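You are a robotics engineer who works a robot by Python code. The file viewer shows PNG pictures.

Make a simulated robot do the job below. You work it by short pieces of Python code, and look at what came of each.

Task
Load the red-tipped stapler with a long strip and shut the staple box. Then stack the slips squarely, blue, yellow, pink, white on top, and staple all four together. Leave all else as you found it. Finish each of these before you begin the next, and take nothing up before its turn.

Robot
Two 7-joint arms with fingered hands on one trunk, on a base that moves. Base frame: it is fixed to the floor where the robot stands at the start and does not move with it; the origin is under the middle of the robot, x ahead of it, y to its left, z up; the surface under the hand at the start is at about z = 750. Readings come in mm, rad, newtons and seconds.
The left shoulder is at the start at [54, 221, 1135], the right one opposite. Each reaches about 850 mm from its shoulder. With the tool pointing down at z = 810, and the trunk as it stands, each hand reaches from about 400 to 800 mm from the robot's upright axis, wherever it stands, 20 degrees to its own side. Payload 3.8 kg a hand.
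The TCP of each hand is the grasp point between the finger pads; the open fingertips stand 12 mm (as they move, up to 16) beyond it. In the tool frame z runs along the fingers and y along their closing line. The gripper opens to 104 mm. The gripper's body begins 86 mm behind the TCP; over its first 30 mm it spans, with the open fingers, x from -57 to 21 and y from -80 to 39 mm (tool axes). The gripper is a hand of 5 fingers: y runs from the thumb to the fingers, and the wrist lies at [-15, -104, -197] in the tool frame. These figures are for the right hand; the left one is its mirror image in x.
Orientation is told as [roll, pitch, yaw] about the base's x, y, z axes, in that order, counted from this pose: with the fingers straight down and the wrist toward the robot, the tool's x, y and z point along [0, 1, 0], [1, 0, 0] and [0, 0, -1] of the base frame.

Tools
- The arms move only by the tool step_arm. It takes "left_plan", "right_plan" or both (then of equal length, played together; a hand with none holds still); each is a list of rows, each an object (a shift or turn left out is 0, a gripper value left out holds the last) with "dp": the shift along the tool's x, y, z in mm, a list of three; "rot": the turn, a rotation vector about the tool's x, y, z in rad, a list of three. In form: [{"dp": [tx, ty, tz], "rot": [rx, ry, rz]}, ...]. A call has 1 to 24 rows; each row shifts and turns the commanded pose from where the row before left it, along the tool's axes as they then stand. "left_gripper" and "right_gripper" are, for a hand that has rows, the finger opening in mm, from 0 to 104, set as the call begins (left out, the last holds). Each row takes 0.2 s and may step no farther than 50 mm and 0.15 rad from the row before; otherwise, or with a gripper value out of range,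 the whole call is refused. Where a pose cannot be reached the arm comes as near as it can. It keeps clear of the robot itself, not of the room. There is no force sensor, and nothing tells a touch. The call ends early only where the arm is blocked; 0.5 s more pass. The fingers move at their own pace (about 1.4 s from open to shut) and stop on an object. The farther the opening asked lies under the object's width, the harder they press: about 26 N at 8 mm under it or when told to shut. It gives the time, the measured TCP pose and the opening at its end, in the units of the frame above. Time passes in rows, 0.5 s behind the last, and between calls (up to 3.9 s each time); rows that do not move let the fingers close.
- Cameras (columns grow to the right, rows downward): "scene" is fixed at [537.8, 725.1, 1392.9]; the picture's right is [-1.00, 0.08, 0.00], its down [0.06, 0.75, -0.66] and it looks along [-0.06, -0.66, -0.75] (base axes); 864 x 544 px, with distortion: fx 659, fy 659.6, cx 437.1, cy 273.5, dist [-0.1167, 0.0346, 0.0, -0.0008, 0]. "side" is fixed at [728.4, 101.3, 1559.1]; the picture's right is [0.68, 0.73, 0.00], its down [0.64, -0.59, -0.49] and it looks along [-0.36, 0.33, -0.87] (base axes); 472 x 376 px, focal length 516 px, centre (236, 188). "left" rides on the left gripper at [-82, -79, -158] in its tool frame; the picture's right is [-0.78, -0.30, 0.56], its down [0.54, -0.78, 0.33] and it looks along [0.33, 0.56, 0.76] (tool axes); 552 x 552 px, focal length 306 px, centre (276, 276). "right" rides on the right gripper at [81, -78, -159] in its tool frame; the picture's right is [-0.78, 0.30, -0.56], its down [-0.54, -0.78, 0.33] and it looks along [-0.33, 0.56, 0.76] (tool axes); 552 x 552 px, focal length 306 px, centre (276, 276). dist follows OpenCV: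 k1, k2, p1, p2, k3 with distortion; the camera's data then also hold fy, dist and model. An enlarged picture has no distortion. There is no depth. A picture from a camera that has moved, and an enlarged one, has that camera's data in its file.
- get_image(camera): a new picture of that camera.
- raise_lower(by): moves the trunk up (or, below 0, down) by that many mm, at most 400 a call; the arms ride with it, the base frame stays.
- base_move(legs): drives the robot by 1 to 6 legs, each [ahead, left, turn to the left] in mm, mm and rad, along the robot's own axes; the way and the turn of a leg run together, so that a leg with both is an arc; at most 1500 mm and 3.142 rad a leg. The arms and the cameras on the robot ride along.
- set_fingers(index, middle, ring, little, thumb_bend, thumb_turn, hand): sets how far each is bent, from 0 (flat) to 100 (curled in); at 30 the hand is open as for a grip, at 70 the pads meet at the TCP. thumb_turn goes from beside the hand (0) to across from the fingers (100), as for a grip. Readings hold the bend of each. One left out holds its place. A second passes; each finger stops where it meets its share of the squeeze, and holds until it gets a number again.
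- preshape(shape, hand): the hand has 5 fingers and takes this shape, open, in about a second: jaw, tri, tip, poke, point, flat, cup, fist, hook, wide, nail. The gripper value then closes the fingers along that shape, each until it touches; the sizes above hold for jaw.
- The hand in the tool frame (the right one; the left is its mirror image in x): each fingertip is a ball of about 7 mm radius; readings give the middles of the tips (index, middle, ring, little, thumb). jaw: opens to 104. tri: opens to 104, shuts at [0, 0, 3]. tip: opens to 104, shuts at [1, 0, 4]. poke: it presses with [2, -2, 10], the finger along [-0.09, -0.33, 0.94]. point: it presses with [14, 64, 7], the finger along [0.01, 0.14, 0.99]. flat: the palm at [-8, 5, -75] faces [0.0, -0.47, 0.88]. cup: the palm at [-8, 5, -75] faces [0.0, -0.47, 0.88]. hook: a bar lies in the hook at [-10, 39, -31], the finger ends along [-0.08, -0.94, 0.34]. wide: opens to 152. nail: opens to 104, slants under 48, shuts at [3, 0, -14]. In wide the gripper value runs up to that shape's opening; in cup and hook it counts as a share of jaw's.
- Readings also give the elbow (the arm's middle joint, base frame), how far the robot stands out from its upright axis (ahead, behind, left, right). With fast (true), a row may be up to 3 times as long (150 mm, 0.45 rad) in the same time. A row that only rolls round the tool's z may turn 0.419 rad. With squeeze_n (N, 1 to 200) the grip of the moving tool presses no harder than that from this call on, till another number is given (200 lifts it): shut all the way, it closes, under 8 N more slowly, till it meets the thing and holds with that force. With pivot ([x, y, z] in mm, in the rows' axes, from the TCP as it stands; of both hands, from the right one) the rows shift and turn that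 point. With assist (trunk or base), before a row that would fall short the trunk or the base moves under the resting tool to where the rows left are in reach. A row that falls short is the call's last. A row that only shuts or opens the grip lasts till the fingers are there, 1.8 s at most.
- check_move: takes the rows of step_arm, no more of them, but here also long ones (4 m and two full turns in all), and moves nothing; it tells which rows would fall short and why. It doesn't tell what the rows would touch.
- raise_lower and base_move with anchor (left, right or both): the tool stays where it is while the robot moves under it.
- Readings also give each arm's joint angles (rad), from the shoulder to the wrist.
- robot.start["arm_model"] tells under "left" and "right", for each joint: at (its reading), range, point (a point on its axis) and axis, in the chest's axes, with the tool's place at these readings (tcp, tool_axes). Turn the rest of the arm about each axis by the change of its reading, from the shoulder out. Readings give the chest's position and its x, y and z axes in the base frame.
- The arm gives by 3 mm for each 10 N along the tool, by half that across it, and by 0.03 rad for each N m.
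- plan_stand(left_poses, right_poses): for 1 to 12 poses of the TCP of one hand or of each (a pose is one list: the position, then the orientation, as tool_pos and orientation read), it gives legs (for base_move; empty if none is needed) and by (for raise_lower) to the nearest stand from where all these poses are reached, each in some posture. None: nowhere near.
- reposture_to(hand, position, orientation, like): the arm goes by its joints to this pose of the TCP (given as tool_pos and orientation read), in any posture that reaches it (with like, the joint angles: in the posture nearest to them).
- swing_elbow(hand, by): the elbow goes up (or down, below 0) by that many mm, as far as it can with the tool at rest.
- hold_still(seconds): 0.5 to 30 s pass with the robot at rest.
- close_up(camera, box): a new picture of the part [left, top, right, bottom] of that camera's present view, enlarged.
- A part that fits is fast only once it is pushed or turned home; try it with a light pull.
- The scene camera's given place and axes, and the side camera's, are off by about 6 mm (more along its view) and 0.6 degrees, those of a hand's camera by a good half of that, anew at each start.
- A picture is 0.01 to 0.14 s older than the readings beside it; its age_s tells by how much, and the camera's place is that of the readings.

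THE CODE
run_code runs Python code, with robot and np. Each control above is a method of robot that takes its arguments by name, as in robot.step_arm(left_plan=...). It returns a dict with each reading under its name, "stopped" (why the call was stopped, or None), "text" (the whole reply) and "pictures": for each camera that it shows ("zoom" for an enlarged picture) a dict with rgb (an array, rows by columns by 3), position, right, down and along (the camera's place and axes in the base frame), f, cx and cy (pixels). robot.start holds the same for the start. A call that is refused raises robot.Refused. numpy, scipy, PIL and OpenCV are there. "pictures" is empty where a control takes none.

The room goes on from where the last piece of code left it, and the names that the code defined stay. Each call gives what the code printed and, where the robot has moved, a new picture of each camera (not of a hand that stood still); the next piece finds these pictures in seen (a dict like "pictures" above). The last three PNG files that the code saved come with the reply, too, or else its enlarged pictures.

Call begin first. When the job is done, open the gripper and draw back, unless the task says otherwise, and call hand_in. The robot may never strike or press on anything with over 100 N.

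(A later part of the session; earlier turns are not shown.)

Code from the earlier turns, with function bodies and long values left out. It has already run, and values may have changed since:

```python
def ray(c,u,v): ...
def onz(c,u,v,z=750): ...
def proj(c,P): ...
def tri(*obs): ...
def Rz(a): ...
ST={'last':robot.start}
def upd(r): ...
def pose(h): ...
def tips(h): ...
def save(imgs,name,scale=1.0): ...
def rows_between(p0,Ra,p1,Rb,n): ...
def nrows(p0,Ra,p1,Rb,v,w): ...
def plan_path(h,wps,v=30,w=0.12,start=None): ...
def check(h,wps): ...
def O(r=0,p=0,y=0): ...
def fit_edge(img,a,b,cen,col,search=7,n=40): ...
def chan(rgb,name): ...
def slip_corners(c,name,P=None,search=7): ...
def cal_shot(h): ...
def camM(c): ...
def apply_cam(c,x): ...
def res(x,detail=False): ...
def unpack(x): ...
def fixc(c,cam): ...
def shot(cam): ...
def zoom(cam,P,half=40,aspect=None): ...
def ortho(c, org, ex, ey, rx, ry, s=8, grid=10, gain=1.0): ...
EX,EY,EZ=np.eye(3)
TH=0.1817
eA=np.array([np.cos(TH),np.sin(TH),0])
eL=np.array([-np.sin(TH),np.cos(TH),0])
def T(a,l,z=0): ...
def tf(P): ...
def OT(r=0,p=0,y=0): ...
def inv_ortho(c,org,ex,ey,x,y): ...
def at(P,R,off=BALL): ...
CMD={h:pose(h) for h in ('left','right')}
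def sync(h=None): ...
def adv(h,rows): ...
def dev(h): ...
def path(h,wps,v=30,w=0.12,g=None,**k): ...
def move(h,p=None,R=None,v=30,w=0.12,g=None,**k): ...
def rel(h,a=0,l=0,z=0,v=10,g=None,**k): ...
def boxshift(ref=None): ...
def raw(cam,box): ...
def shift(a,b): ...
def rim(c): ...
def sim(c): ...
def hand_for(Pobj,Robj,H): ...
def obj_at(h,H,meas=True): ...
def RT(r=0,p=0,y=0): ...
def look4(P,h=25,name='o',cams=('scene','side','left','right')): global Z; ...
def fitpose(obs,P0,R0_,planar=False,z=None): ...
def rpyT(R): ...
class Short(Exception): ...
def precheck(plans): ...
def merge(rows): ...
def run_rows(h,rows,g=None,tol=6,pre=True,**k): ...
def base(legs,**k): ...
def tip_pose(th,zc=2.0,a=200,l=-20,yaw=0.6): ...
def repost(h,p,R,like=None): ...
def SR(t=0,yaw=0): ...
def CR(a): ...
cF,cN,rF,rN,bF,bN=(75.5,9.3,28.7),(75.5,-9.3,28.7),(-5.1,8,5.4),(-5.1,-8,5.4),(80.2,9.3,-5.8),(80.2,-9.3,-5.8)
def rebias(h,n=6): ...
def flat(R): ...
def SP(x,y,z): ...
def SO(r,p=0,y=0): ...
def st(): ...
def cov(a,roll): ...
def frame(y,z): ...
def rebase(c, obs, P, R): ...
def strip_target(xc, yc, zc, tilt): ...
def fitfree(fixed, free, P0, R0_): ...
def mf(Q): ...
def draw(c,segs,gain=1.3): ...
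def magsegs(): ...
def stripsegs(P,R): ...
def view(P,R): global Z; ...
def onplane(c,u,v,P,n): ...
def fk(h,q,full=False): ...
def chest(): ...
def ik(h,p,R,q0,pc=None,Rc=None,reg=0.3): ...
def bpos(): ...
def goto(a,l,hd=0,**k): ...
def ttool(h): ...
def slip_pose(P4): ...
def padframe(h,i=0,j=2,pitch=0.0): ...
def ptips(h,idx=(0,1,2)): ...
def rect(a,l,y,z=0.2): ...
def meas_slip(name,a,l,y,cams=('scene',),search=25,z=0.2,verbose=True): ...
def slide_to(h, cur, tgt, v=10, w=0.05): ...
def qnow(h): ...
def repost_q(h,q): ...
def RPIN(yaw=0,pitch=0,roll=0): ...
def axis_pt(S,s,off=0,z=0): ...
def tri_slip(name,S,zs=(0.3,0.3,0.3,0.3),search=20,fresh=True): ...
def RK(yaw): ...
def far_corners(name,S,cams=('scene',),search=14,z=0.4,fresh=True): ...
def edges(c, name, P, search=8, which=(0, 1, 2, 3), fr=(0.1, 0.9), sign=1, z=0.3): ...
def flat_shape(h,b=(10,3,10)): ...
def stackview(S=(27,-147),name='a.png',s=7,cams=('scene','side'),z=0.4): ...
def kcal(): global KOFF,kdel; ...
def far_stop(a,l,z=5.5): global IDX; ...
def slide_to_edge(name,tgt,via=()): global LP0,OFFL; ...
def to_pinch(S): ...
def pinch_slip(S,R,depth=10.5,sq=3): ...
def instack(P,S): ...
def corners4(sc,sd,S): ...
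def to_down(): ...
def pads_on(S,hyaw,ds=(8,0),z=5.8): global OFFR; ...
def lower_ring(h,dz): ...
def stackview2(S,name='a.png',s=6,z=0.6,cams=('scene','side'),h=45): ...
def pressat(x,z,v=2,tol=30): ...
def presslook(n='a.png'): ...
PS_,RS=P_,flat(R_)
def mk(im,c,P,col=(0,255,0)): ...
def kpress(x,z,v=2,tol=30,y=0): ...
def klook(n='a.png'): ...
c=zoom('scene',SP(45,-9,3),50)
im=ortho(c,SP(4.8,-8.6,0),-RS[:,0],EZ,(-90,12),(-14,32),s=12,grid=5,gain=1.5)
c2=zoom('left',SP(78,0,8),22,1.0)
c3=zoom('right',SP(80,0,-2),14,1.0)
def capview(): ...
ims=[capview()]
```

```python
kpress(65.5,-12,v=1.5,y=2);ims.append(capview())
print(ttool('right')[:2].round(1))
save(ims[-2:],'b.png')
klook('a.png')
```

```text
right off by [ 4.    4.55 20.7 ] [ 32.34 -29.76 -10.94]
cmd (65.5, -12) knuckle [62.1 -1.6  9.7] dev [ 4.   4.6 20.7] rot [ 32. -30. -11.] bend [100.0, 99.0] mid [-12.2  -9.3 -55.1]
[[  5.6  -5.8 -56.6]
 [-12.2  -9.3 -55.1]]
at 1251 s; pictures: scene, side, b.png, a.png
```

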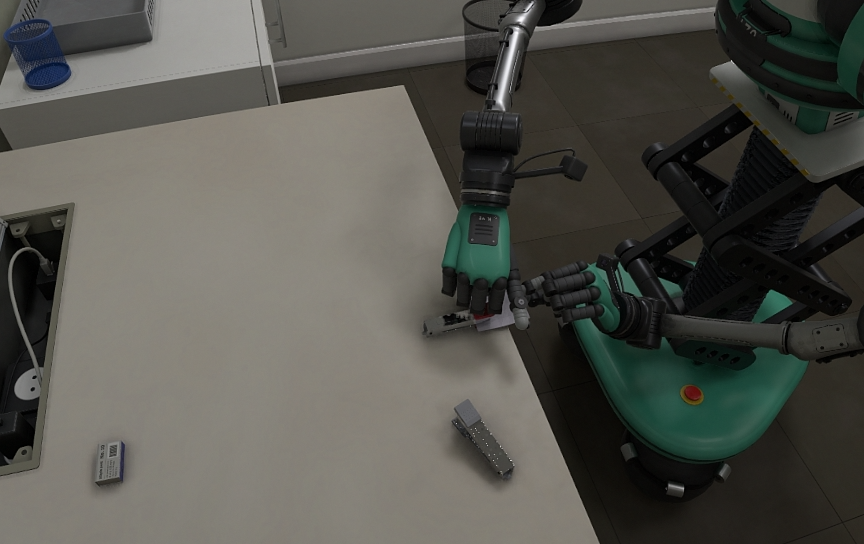

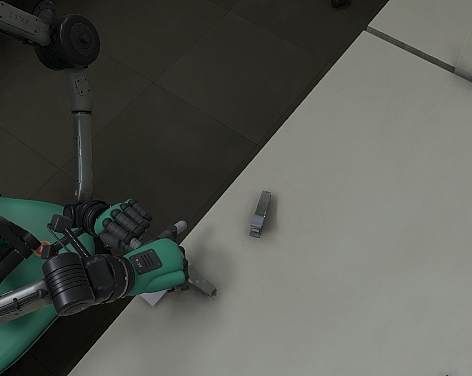

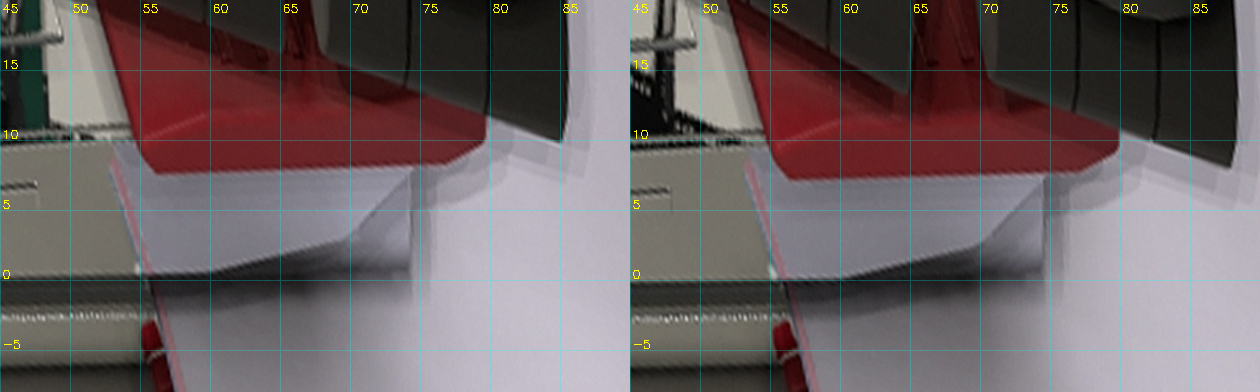

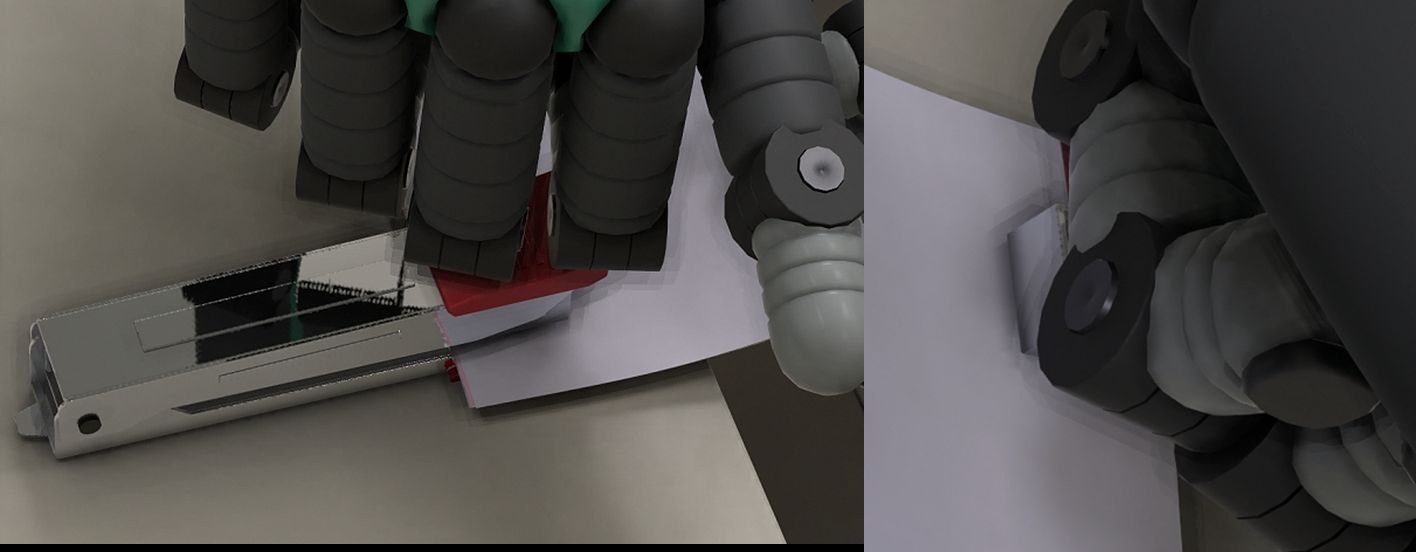

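```python
kpress(64,-3,v=3,y=1)
kpress(63,6,v=3,y=0)
kpress(62,12,v=2,y=0)
klook('a.png')
kpress(60.5,18,v=2,y=0)
kpress(59,26,v=2,y=0)
kpress(59,40,v=5,y=0)
look4(SP(72,0,3),30,'o')
```

```text
right off by [ 0.87  4.67 12.2 ] [ 19.69 -18.31  -3.02]
cmd (64, -3) knuckle [63.6 -3.1  9.8] dev [ 0.9  4.7 12.2] rot [ 20. -18.  -3.] bend [100.0, 100.0] mid [ -7.9  -4.7 -59.4]
right off by [0.16 1.39 5.  ] [  7.71 -10.48  -5.58]
cmd (63, 6) knuckle [63.  -1.1 11.3] dev [0.2 1.4 5. ] rot [  8. -10.  -6.] bend [100.0, 100.0] mid [ -8.5  -8.3 -57.1]
cmd (62, 12) knuckle [61.4  0.  13.1] dev [0.6 0.1 1.1] rot [ 1. -0. -7.] bend [100.0, 99.0] mid [-10.6  -9.  -55.8]
cmd (60.5, 18) knuckle [60.3  0.2 18.8] dev [ 0.1 -0.1  0.8] rot [-1.  0. -7.] bend [100.0, 100.0] mid [-11.7  -7.5 -59.1]
cmd (59, 26) knuckle [58.6 -0.1 25.7] dev [ 0.3  0.2 -0.3] rot [-1.  0. -7.] bend [100.0, 100.0] mid [ -8.6  -6.6 -57.7]
cmd (59, 40) knuckle [59.1 -0.7 39.7] dev [-0.2  0.8 -0.3] rot [-1.  0. -7.] bend [100.0, 100.0] mid [ -8.6  -6.6 -57.7]
at 1259 s; pictures: scene, right, side, a.png, o1.png, o2.png
```

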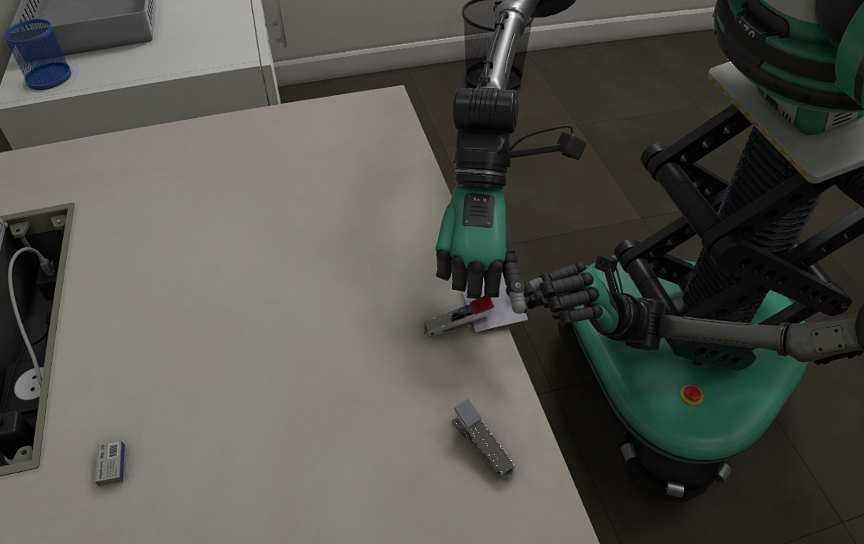

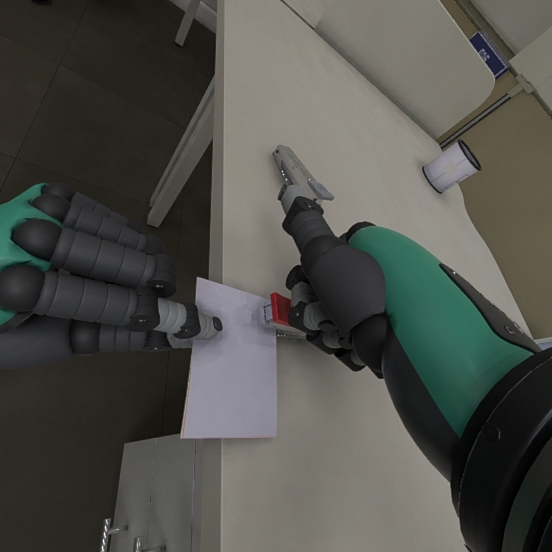

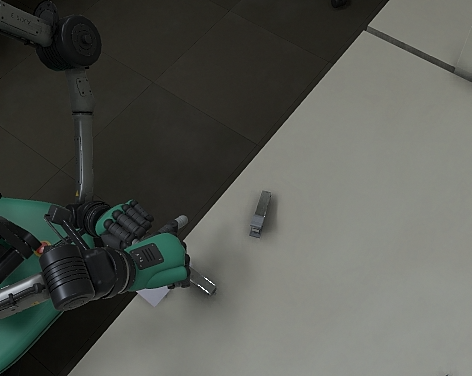

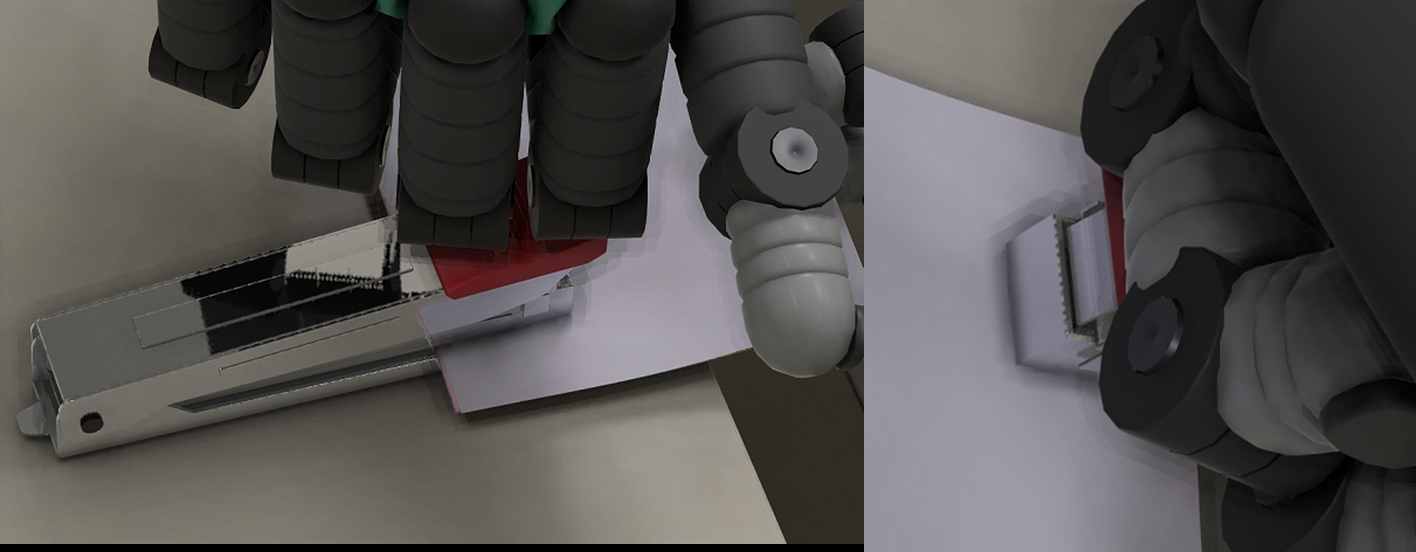

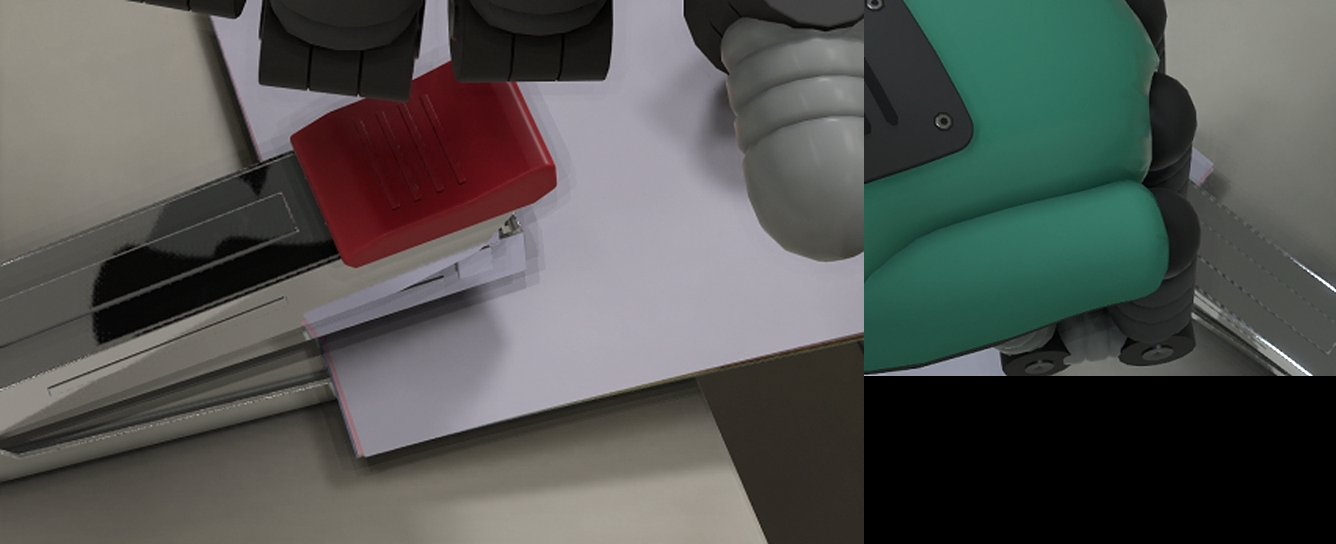

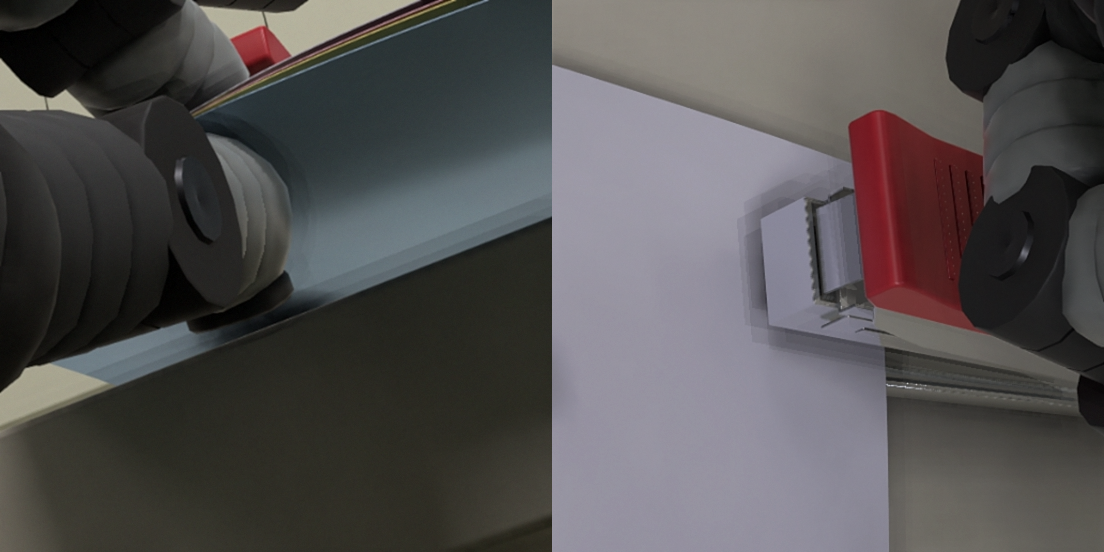

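```python
c1=zoom('scene',SP(78,0,0),14);c2=zoom('right',SP(80,0,2),14,1.0)
save([np.clip(c1['rgb']*1.3,0,255),np.clip(c2['rgb']*1.2,0,255)],'a.png')
for c in (c1,c2):
    print([proj(c,SP(80,y,-1.5)).round(0).tolist() for y in (-5,0,5)], tf(c['position']))
print(dev('left'),tf(pose('left')[0]))
```

```text
[[471.0, 324.0], [453.0, 278.0], [434.0, 232.0]] [210.25 400.47 644.2 ]
[[236.0, 209.0], [239.0, 299.0], [242.0, 391.0]] [ -90.88 -137.04  175.68]
(array([-1.17, -0.85,  1.05]), array([ 3.72,  6.44, -1.1 ])) [-23.82 -76.52   8.  ]
at 1259 s; pictures: a.png
```

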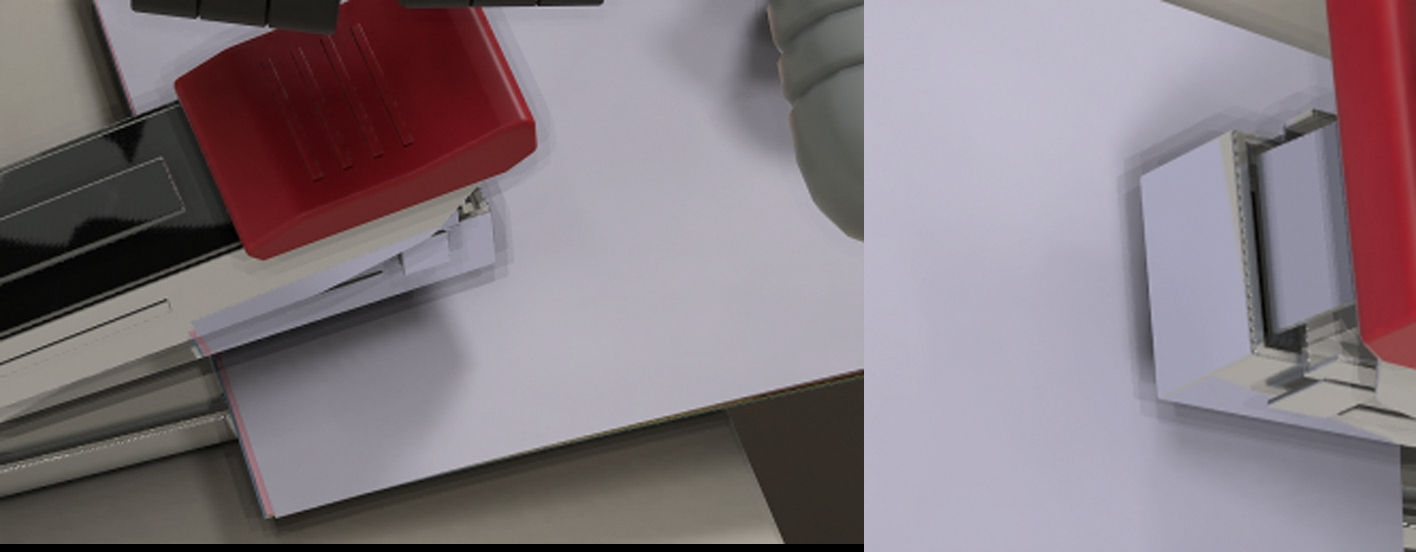

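```python
rel('right',z=25,v=10)
rel('right',a=40,l=-60,v=20)
rel('left',a=-14,v=2)
print(dev('left'),tf(pose('left')[0]))
look4(SP(85,0,0),30,'o',cams=('scene','side','right'))
```

```text
(array([-1.28, -1.31,  1.65]), array([ 4.8 ,  7.13, -0.14])) [-37.94 -76.98   8.6 ]
at 1264 s; pictures: scene, right, left, side, o1.png, o2.png
```

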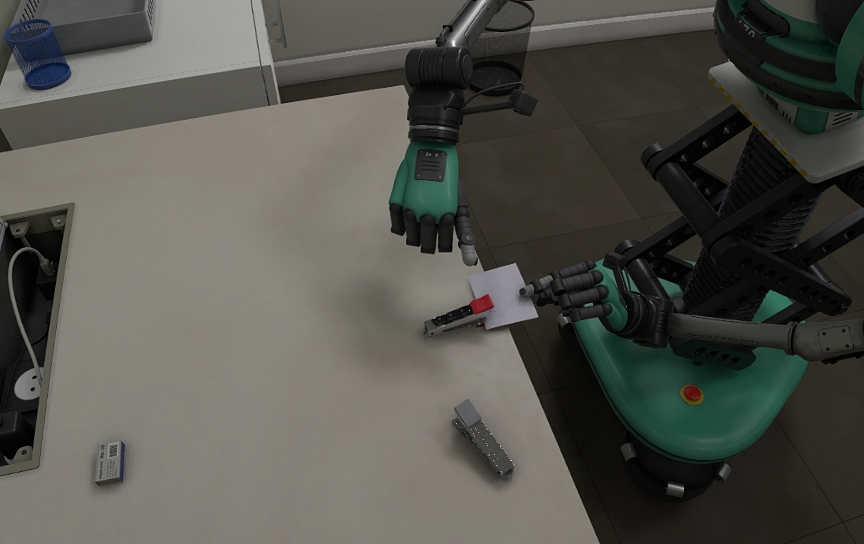

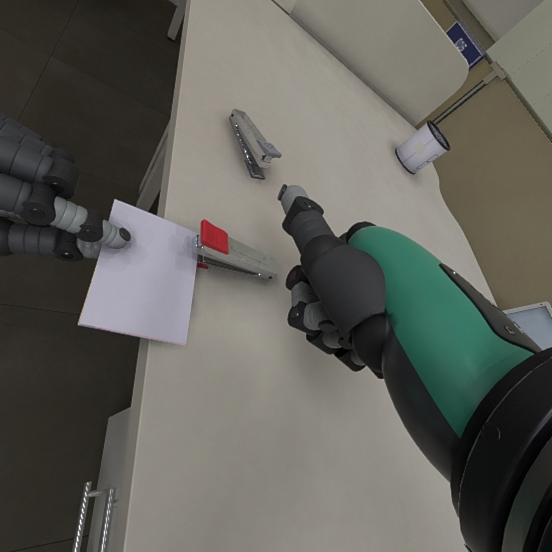

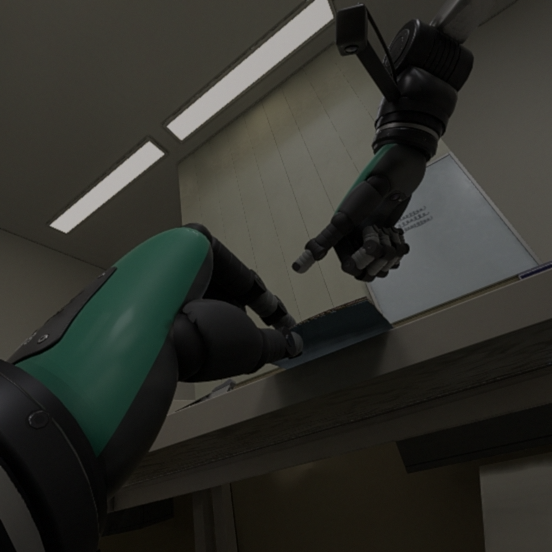

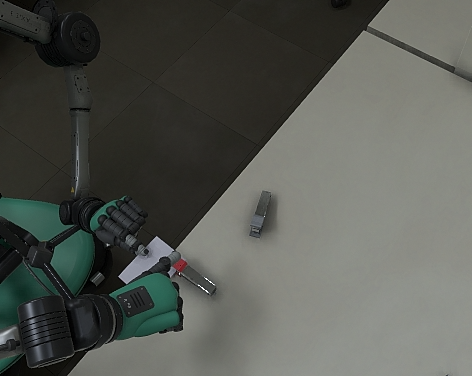

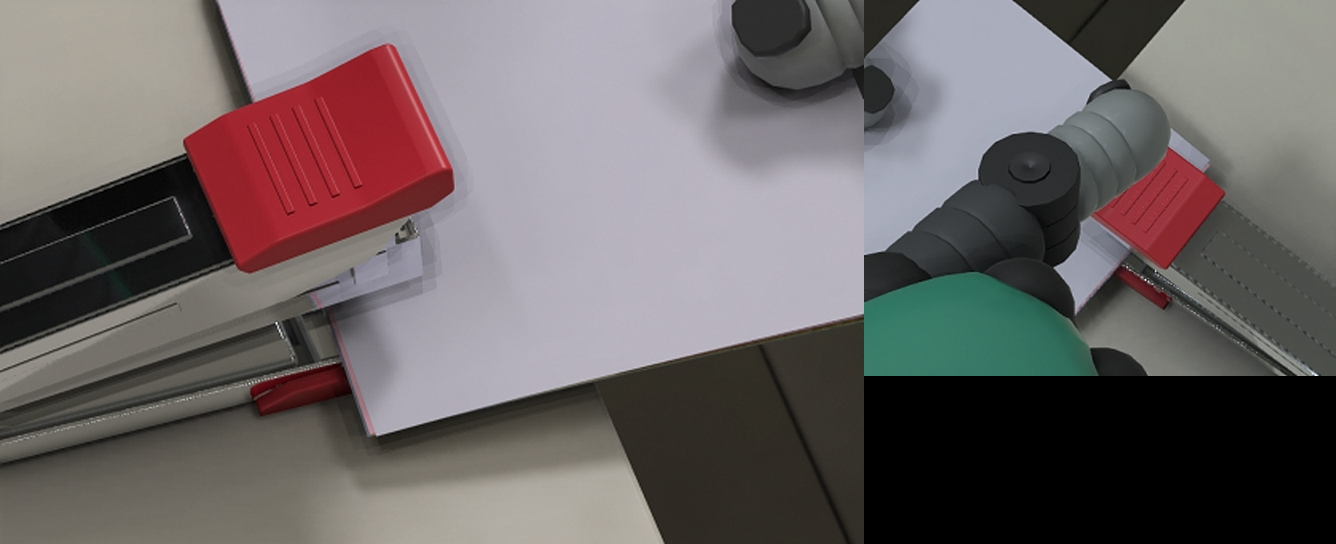

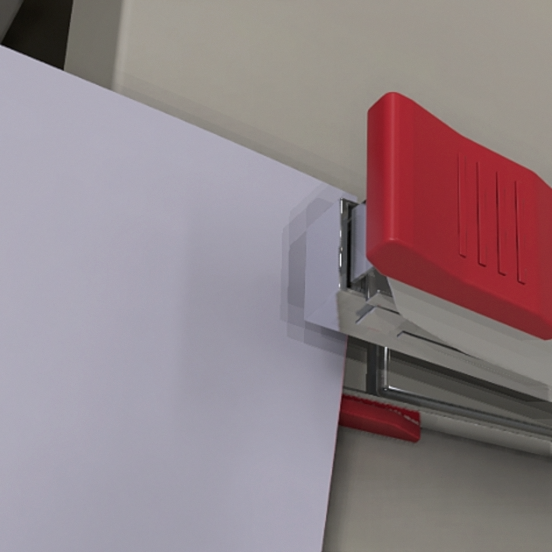

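```python
PALM=np.array([-8,5,-75.]);PN=np.array([0,-0.47,0.883]);PD=np.array([0,0.883,0.47])
p,R=pose('right')
move('right',T(90,-200,110),R,v=25)
upd(robot.preshape(shape='flat',hand='right'))
upd(robot.hold_still(seconds=1.5))
print(ttool('right').round(1),ST['last']['right_bend'])
Rpl=OT(0,-0.49,1.0)
print(Rz(-TH)@Rpl@PN)
for tg in [T(20,-190,90),T(16,-61,60),T(16,-61,0)]:
    print(check('right',[(at(tg,Rpl,PALM),Rpl)]) if check.__code__.co_argcount==2 else None)
```

```text
[[ 12.3  96.2 -23.9]
 [-10.9 106.4 -20.4]
 [-32.4  98.  -24.3]
 [-54.6  75.  -36.4]
 [ 39.4  57.3 -47.3]] [0.0, 0.0, 0.0, 1.0, 71.0, 0.0]
[ 0.  0. -1.]
every row is in reach
right fingertips at the last pose, as now bent (base frame): [[475.0, 217.0, 837.0], [500.0, 218.0, 838.0], [517.0, 201.0, 838.0], [528.0, 169.0, 838.0], [432.0, 185.0, 839.0]]
every row is in reach
right fingertips at the last pose, as now bent (base frame): [[447.0, 343.0, 807.0], [473.0, 344.0, 808.0], [490.0, 328.0, 808.0], [500.0, 295.0, 807.0], [404.0, 312.0, 809.0]]
every row is in reach
right fingertips at the last pose, as now bent (base frame): [[447.0, 343.0, 747.0], [473.0, 344.0, 748.0], [490.0, 327.0, 748.0], [500.0, 295.0, 748.0], [404.0, 311.0, 749.0]]
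at 1267 s; pictures: scene, right, side
```

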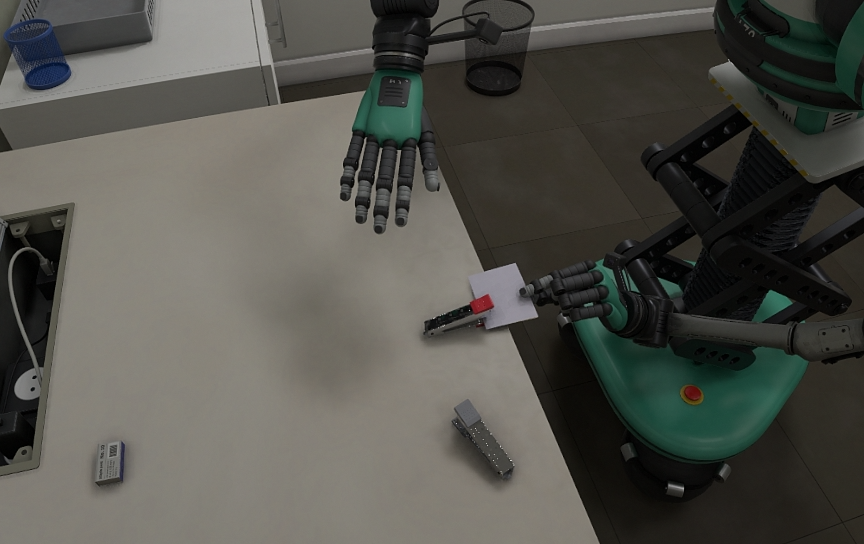

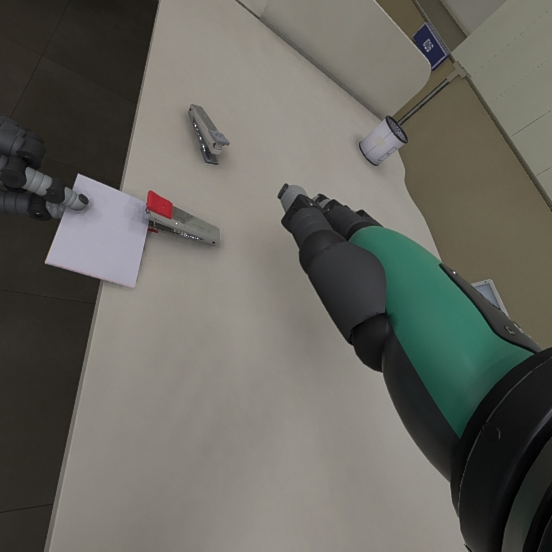

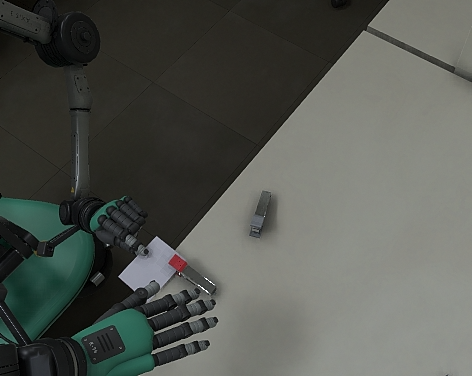

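```python
move('right',at(T(20,-170,100),Rpl,PALM),Rpl,v=25,w=0.08)
p,R=pose('right')
c1=zoom('left',p+R@PALM+R@PD*10,90,1.0)
im=np.clip((c1['rgb']/255.)**0.6*330,0,255).astype(np.uint8).copy()
for x in (-40,-20,0,20,40):
    for d in (-40,-20,0,20,40):
        mk(im,c1,p+R@(PALM+PD*d+np.array([x+8,0,0])),(0,255,0) if (x,d)!=(0,0) else (255,0,0))
c2=zoom('scene',p+R@PALM,90)
save([im,np.clip(c2['rgb']*1.4,0,255)],'a.png')
print(tf(c1['position']))
```

```text
[-202.96 -155.7   -57.6 ]
at 1269 s; pictures: scene, right, side, a.png
```

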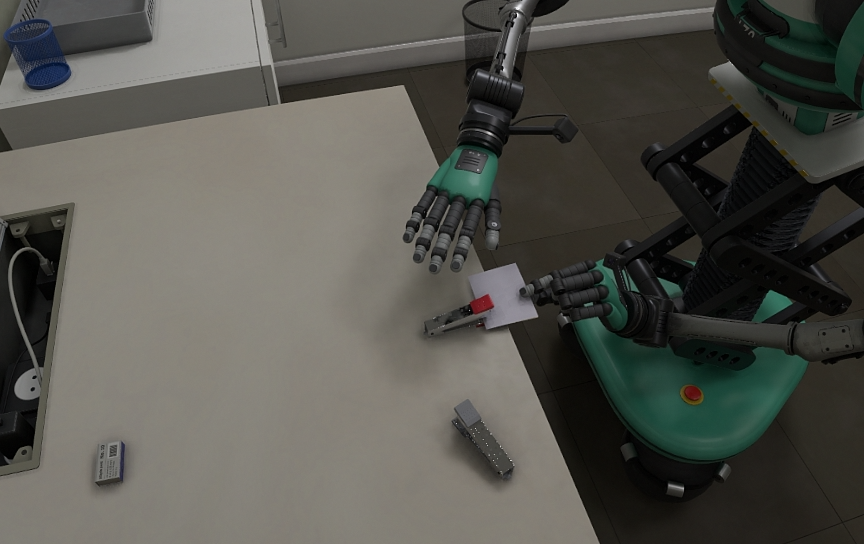

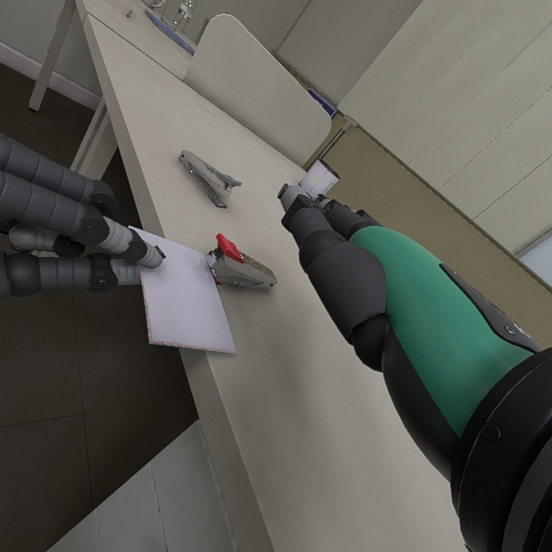

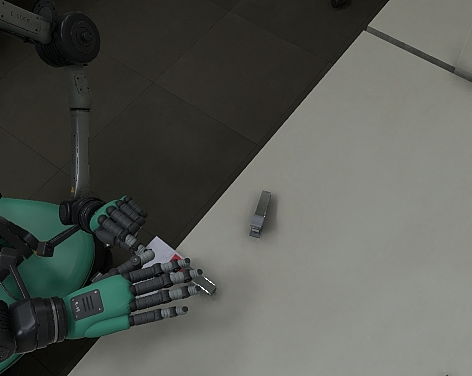

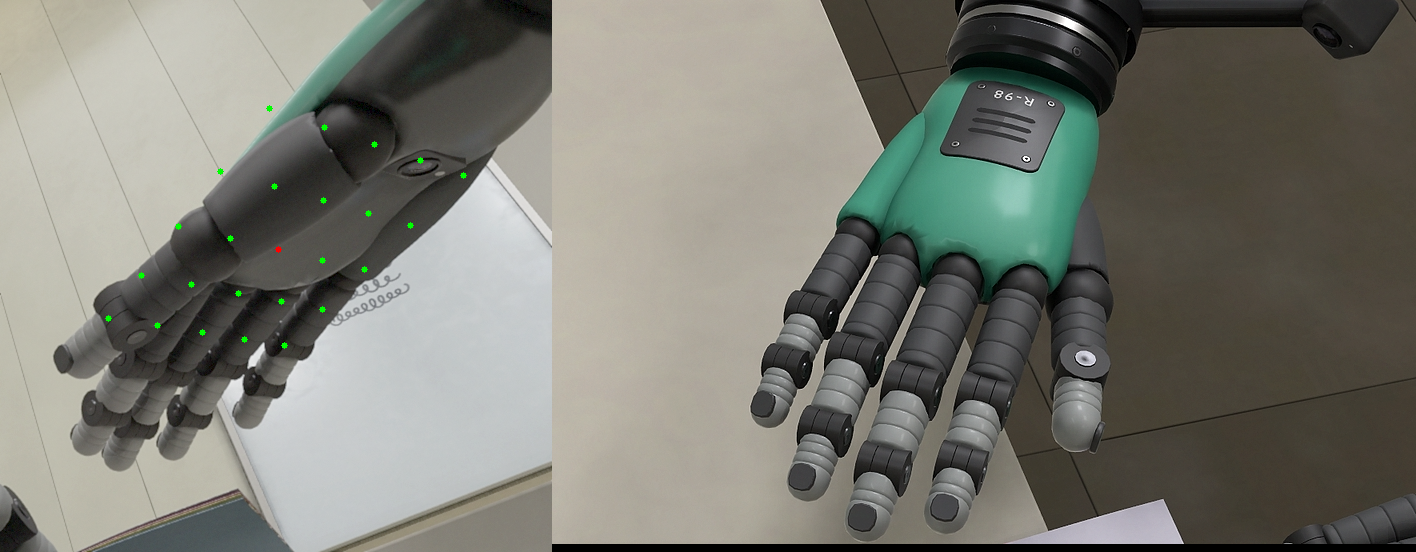

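```python
cr=shot('right')
def hc(P):
    q=R.T@(P-p)-PALM
    return np.array([q[0]-8,q@PD,q@PN]).round(1)
P,e=tri((c1,205,240),(c2,531,295));print('MCP',hc(P),e)
P,e=tri((c1,355,138),(cr,374,345));print('CMC',hc(P),e)
for u,v in [(320,295),(335,320),(352,342),(300,262),(362,362)]:
    o,d=ray(cr,u,v);print([hc(o+d*t).tolist() for t in (110,130,150)])
move('right',at(T(40,-260,110),Rpl,PALM),Rpl,v=25,w=0.08)
look4(SP(70,30,0),75,'o',cams=('scene','side'))
Zs=dict(Z)
```

```text
MCP [26.7  2.8 -2.4] [1.09 1.09]
CMC [  9.4 -40.2   0.8] [0.49 0.49]
[[31.6, -27.7, 2.4], [22.1, -11.6, 9.5], [12.6, 4.5, 16.7]]
[[23.6, -33.8, 4.2], [12.7, -18.8, 11.7], [1.8, -3.8, 19.1]]
[[16.5, -39.7, 4.5], [4.3, -25.7, 12.0], [-8.0, -11.8, 19.6]]
[[43.0, -20.7, -0.5], [35.6, -3.4, 6.1], [28.2, 14.0, 12.7]]
[[11.8, -44.9, 5.9], [-1.3, -31.9, 13.7], [-14.4, -18.9, 21.4]]
at 1270 s; pictures: scene, right, side, o1.png
```

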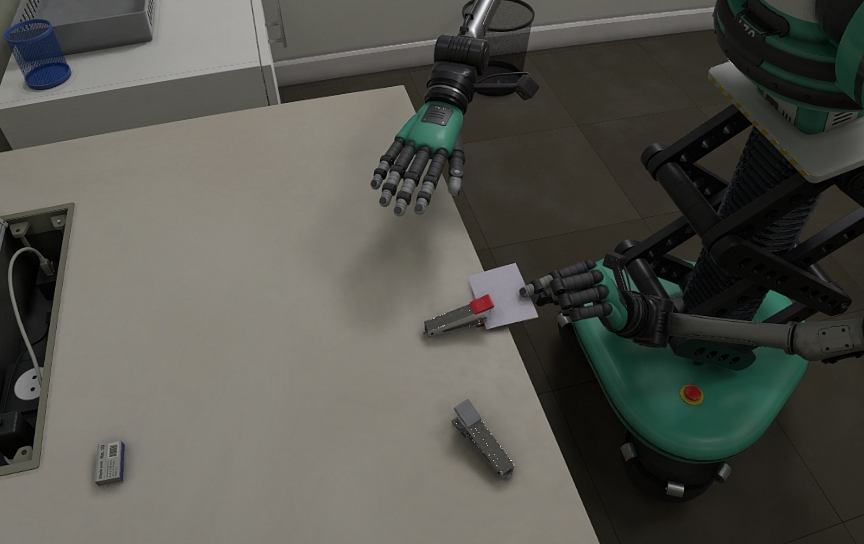

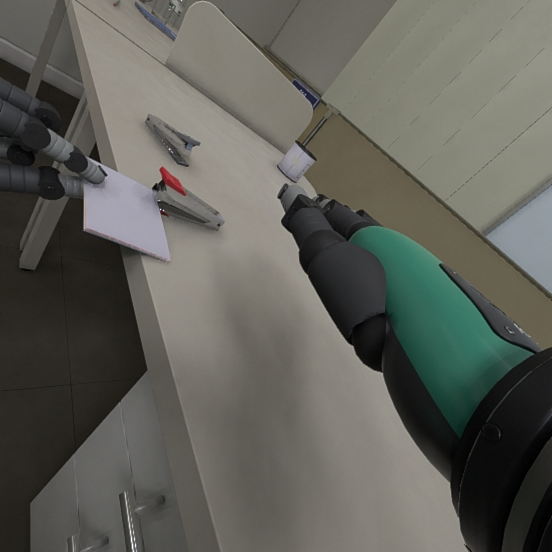

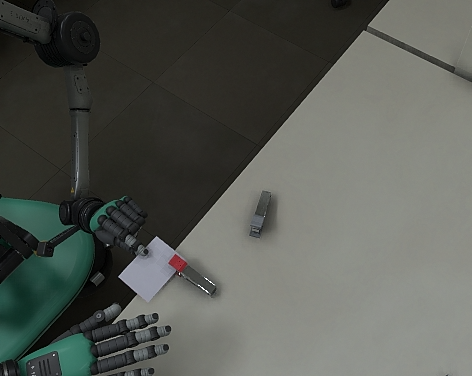

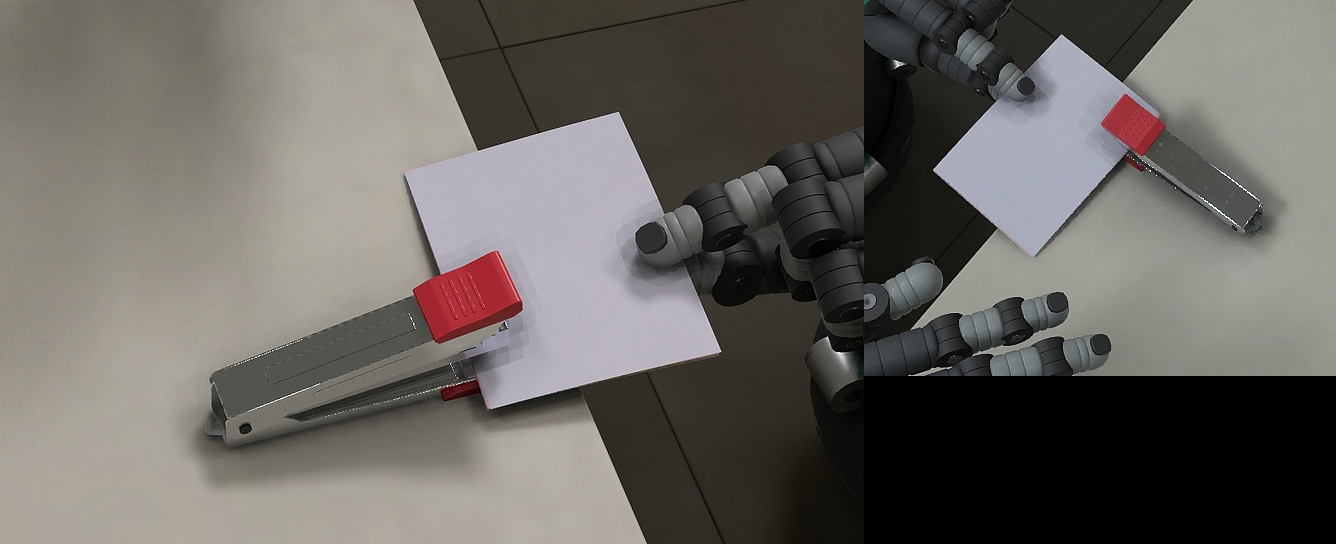

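```python
cF2=(76.2,9.3,26.8);cN2=(76.2,-9.3,26.8)
S_,D_=Zs['scene'],Zs['side']
obs=[(S_,cF2,498,251),(S_,cN2,521,304),(S_,(0,-8.6,0),245,428),(S_,rF,212,373),(S_,rN,226,419),(D_,cF2,1102-864,123),(D_,cN2,1127-864,94),(D_,(0,8.6,0),1235-864,226)]
P_,R_,e=fitpose(obs,PS_,RS,planar=True)
print(tf(P_),np.arctan2((Rz(-TH)@R_)[1,0],(Rz(-TH)@R_)[0,0]),e)
PS_,RS=P_,flat(R_)
for nm,a_,b_ in [('farR',(404,173),(1033,256)),('nearR',(618,112),(933,171)),('nearL',(720,352),(1061,35))]:
    P,e=tri((S_,*a_),(D_,b_[0]-864,b_[1]));print(nm,tf(P).round(1),e)
print('farL',tf(onz(S_,491,408,T(0,0,7)[2])).round(1))
print('staple',tf(SP(74.3,0,-2)).round(1))
```

```text
[ 94.04 -59.37   8.97] -3.1096439008736017 1.3120053553692228
farR [  23.9 -134.     0.8] [0.42 0.42]
nearR [ -40.1 -132.6   10.2] [0.06 0.06]
nearL [-37.3 -41.6  10.8] [0.28 0.28]
farL [ 27.8 -42.2   7. ]
staple [ 19.8 -61.7   7. ]
at 1270 s; pictures: none, as the robot has not moved
```

```python
print(tf(np.array(tips('left'))[[0,4]].mean(0)), CMD['left'][0], tf(CMD['left'][0]))
pl,Rl=CMD['left']
print(check('left',[(pl+eA*6+eL*59,Rl)]))
rel('left',a=5,v=1.5)
rel('left',l=30,v=3)
look4(SP(70,0,0),65,'o',cams=('scene','side'))
print(dev('left'))
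```

```text
[-33.22 -77.45  10.64] [377.03 214.52 756.95] [-36.65 -75.67   6.95]
every row is in reach
left fingertips at the last pose, as now bent (base frame): [[377.0, 275.0, 766.0], [319.0, 276.0, 753.0], [309.0, 290.0, 748.0], [301.0, 300.0, 746.0], [376.0, 276.0, 753.0]]
(array([ 0.12, -0.87,  1.85]), array([ 4.73,  6.44, -2.1 ]))
at 1274 s; pictures: scene, left, side, o1.png
```

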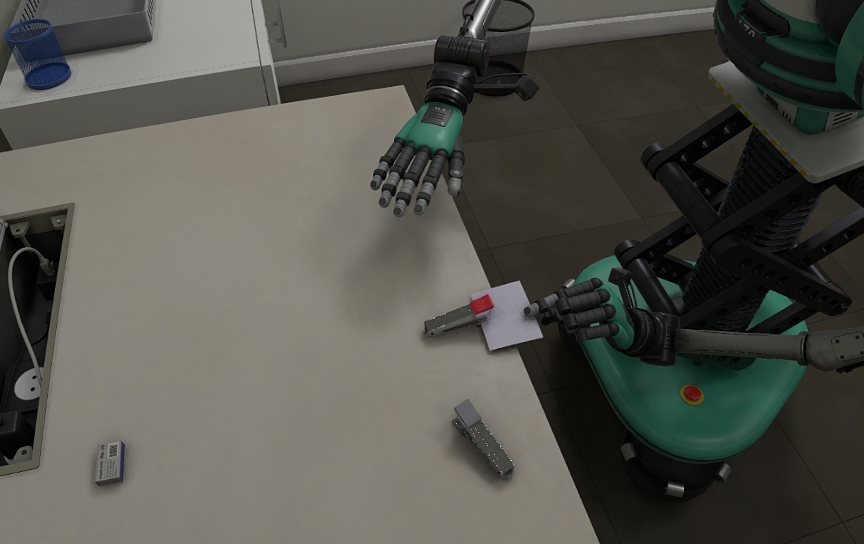

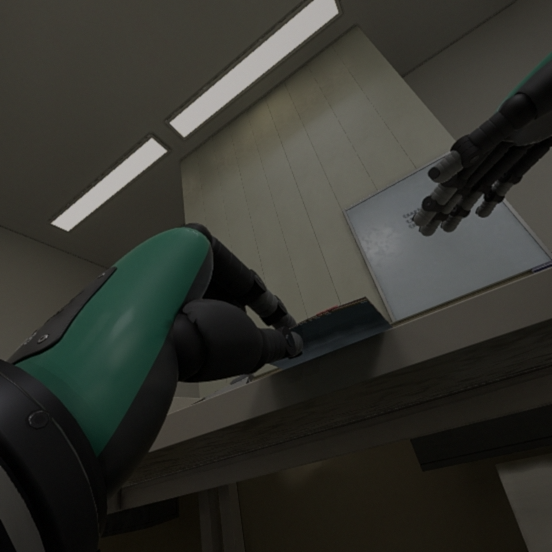

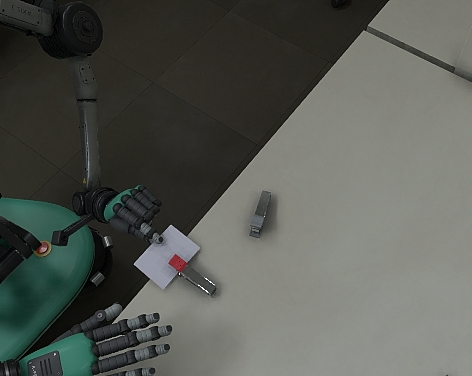

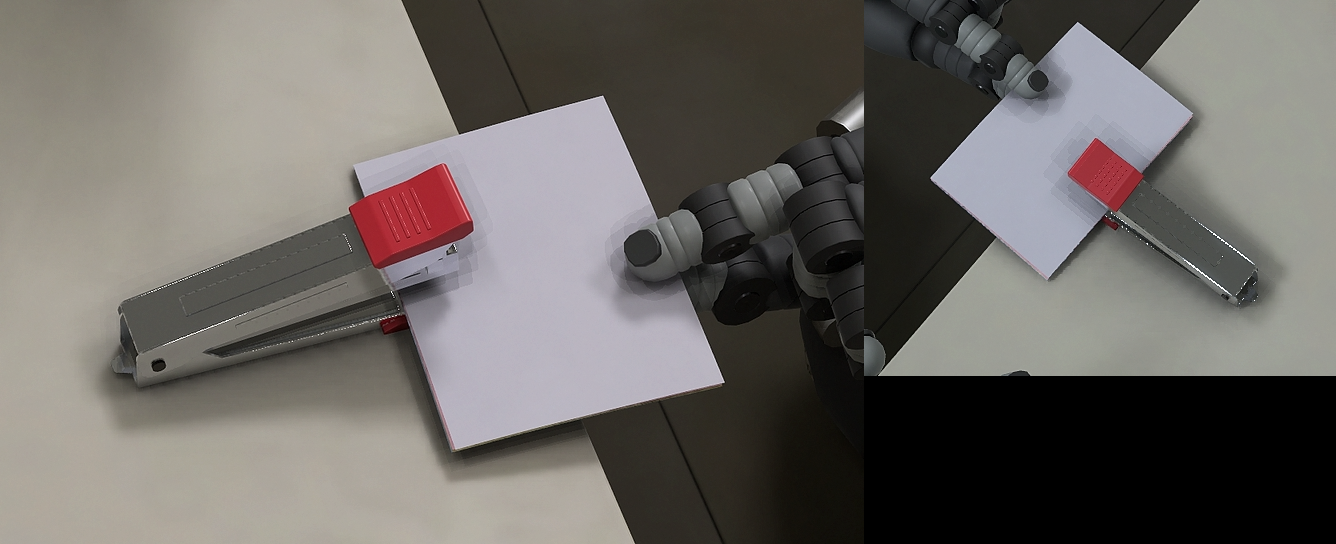

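```python
rel('left',l=27,v=3)
look4(SP(70,-15,0),65,'o',cams=('scene','side'))
print(dev('left'))
Zs=dict(Z)
```

```text
(array([-1.35, -0.45,  3.05]), array([ 4.73,  6.44, -2.1 ]))
at 1276 s; pictures: scene, left, side, o1.png
```

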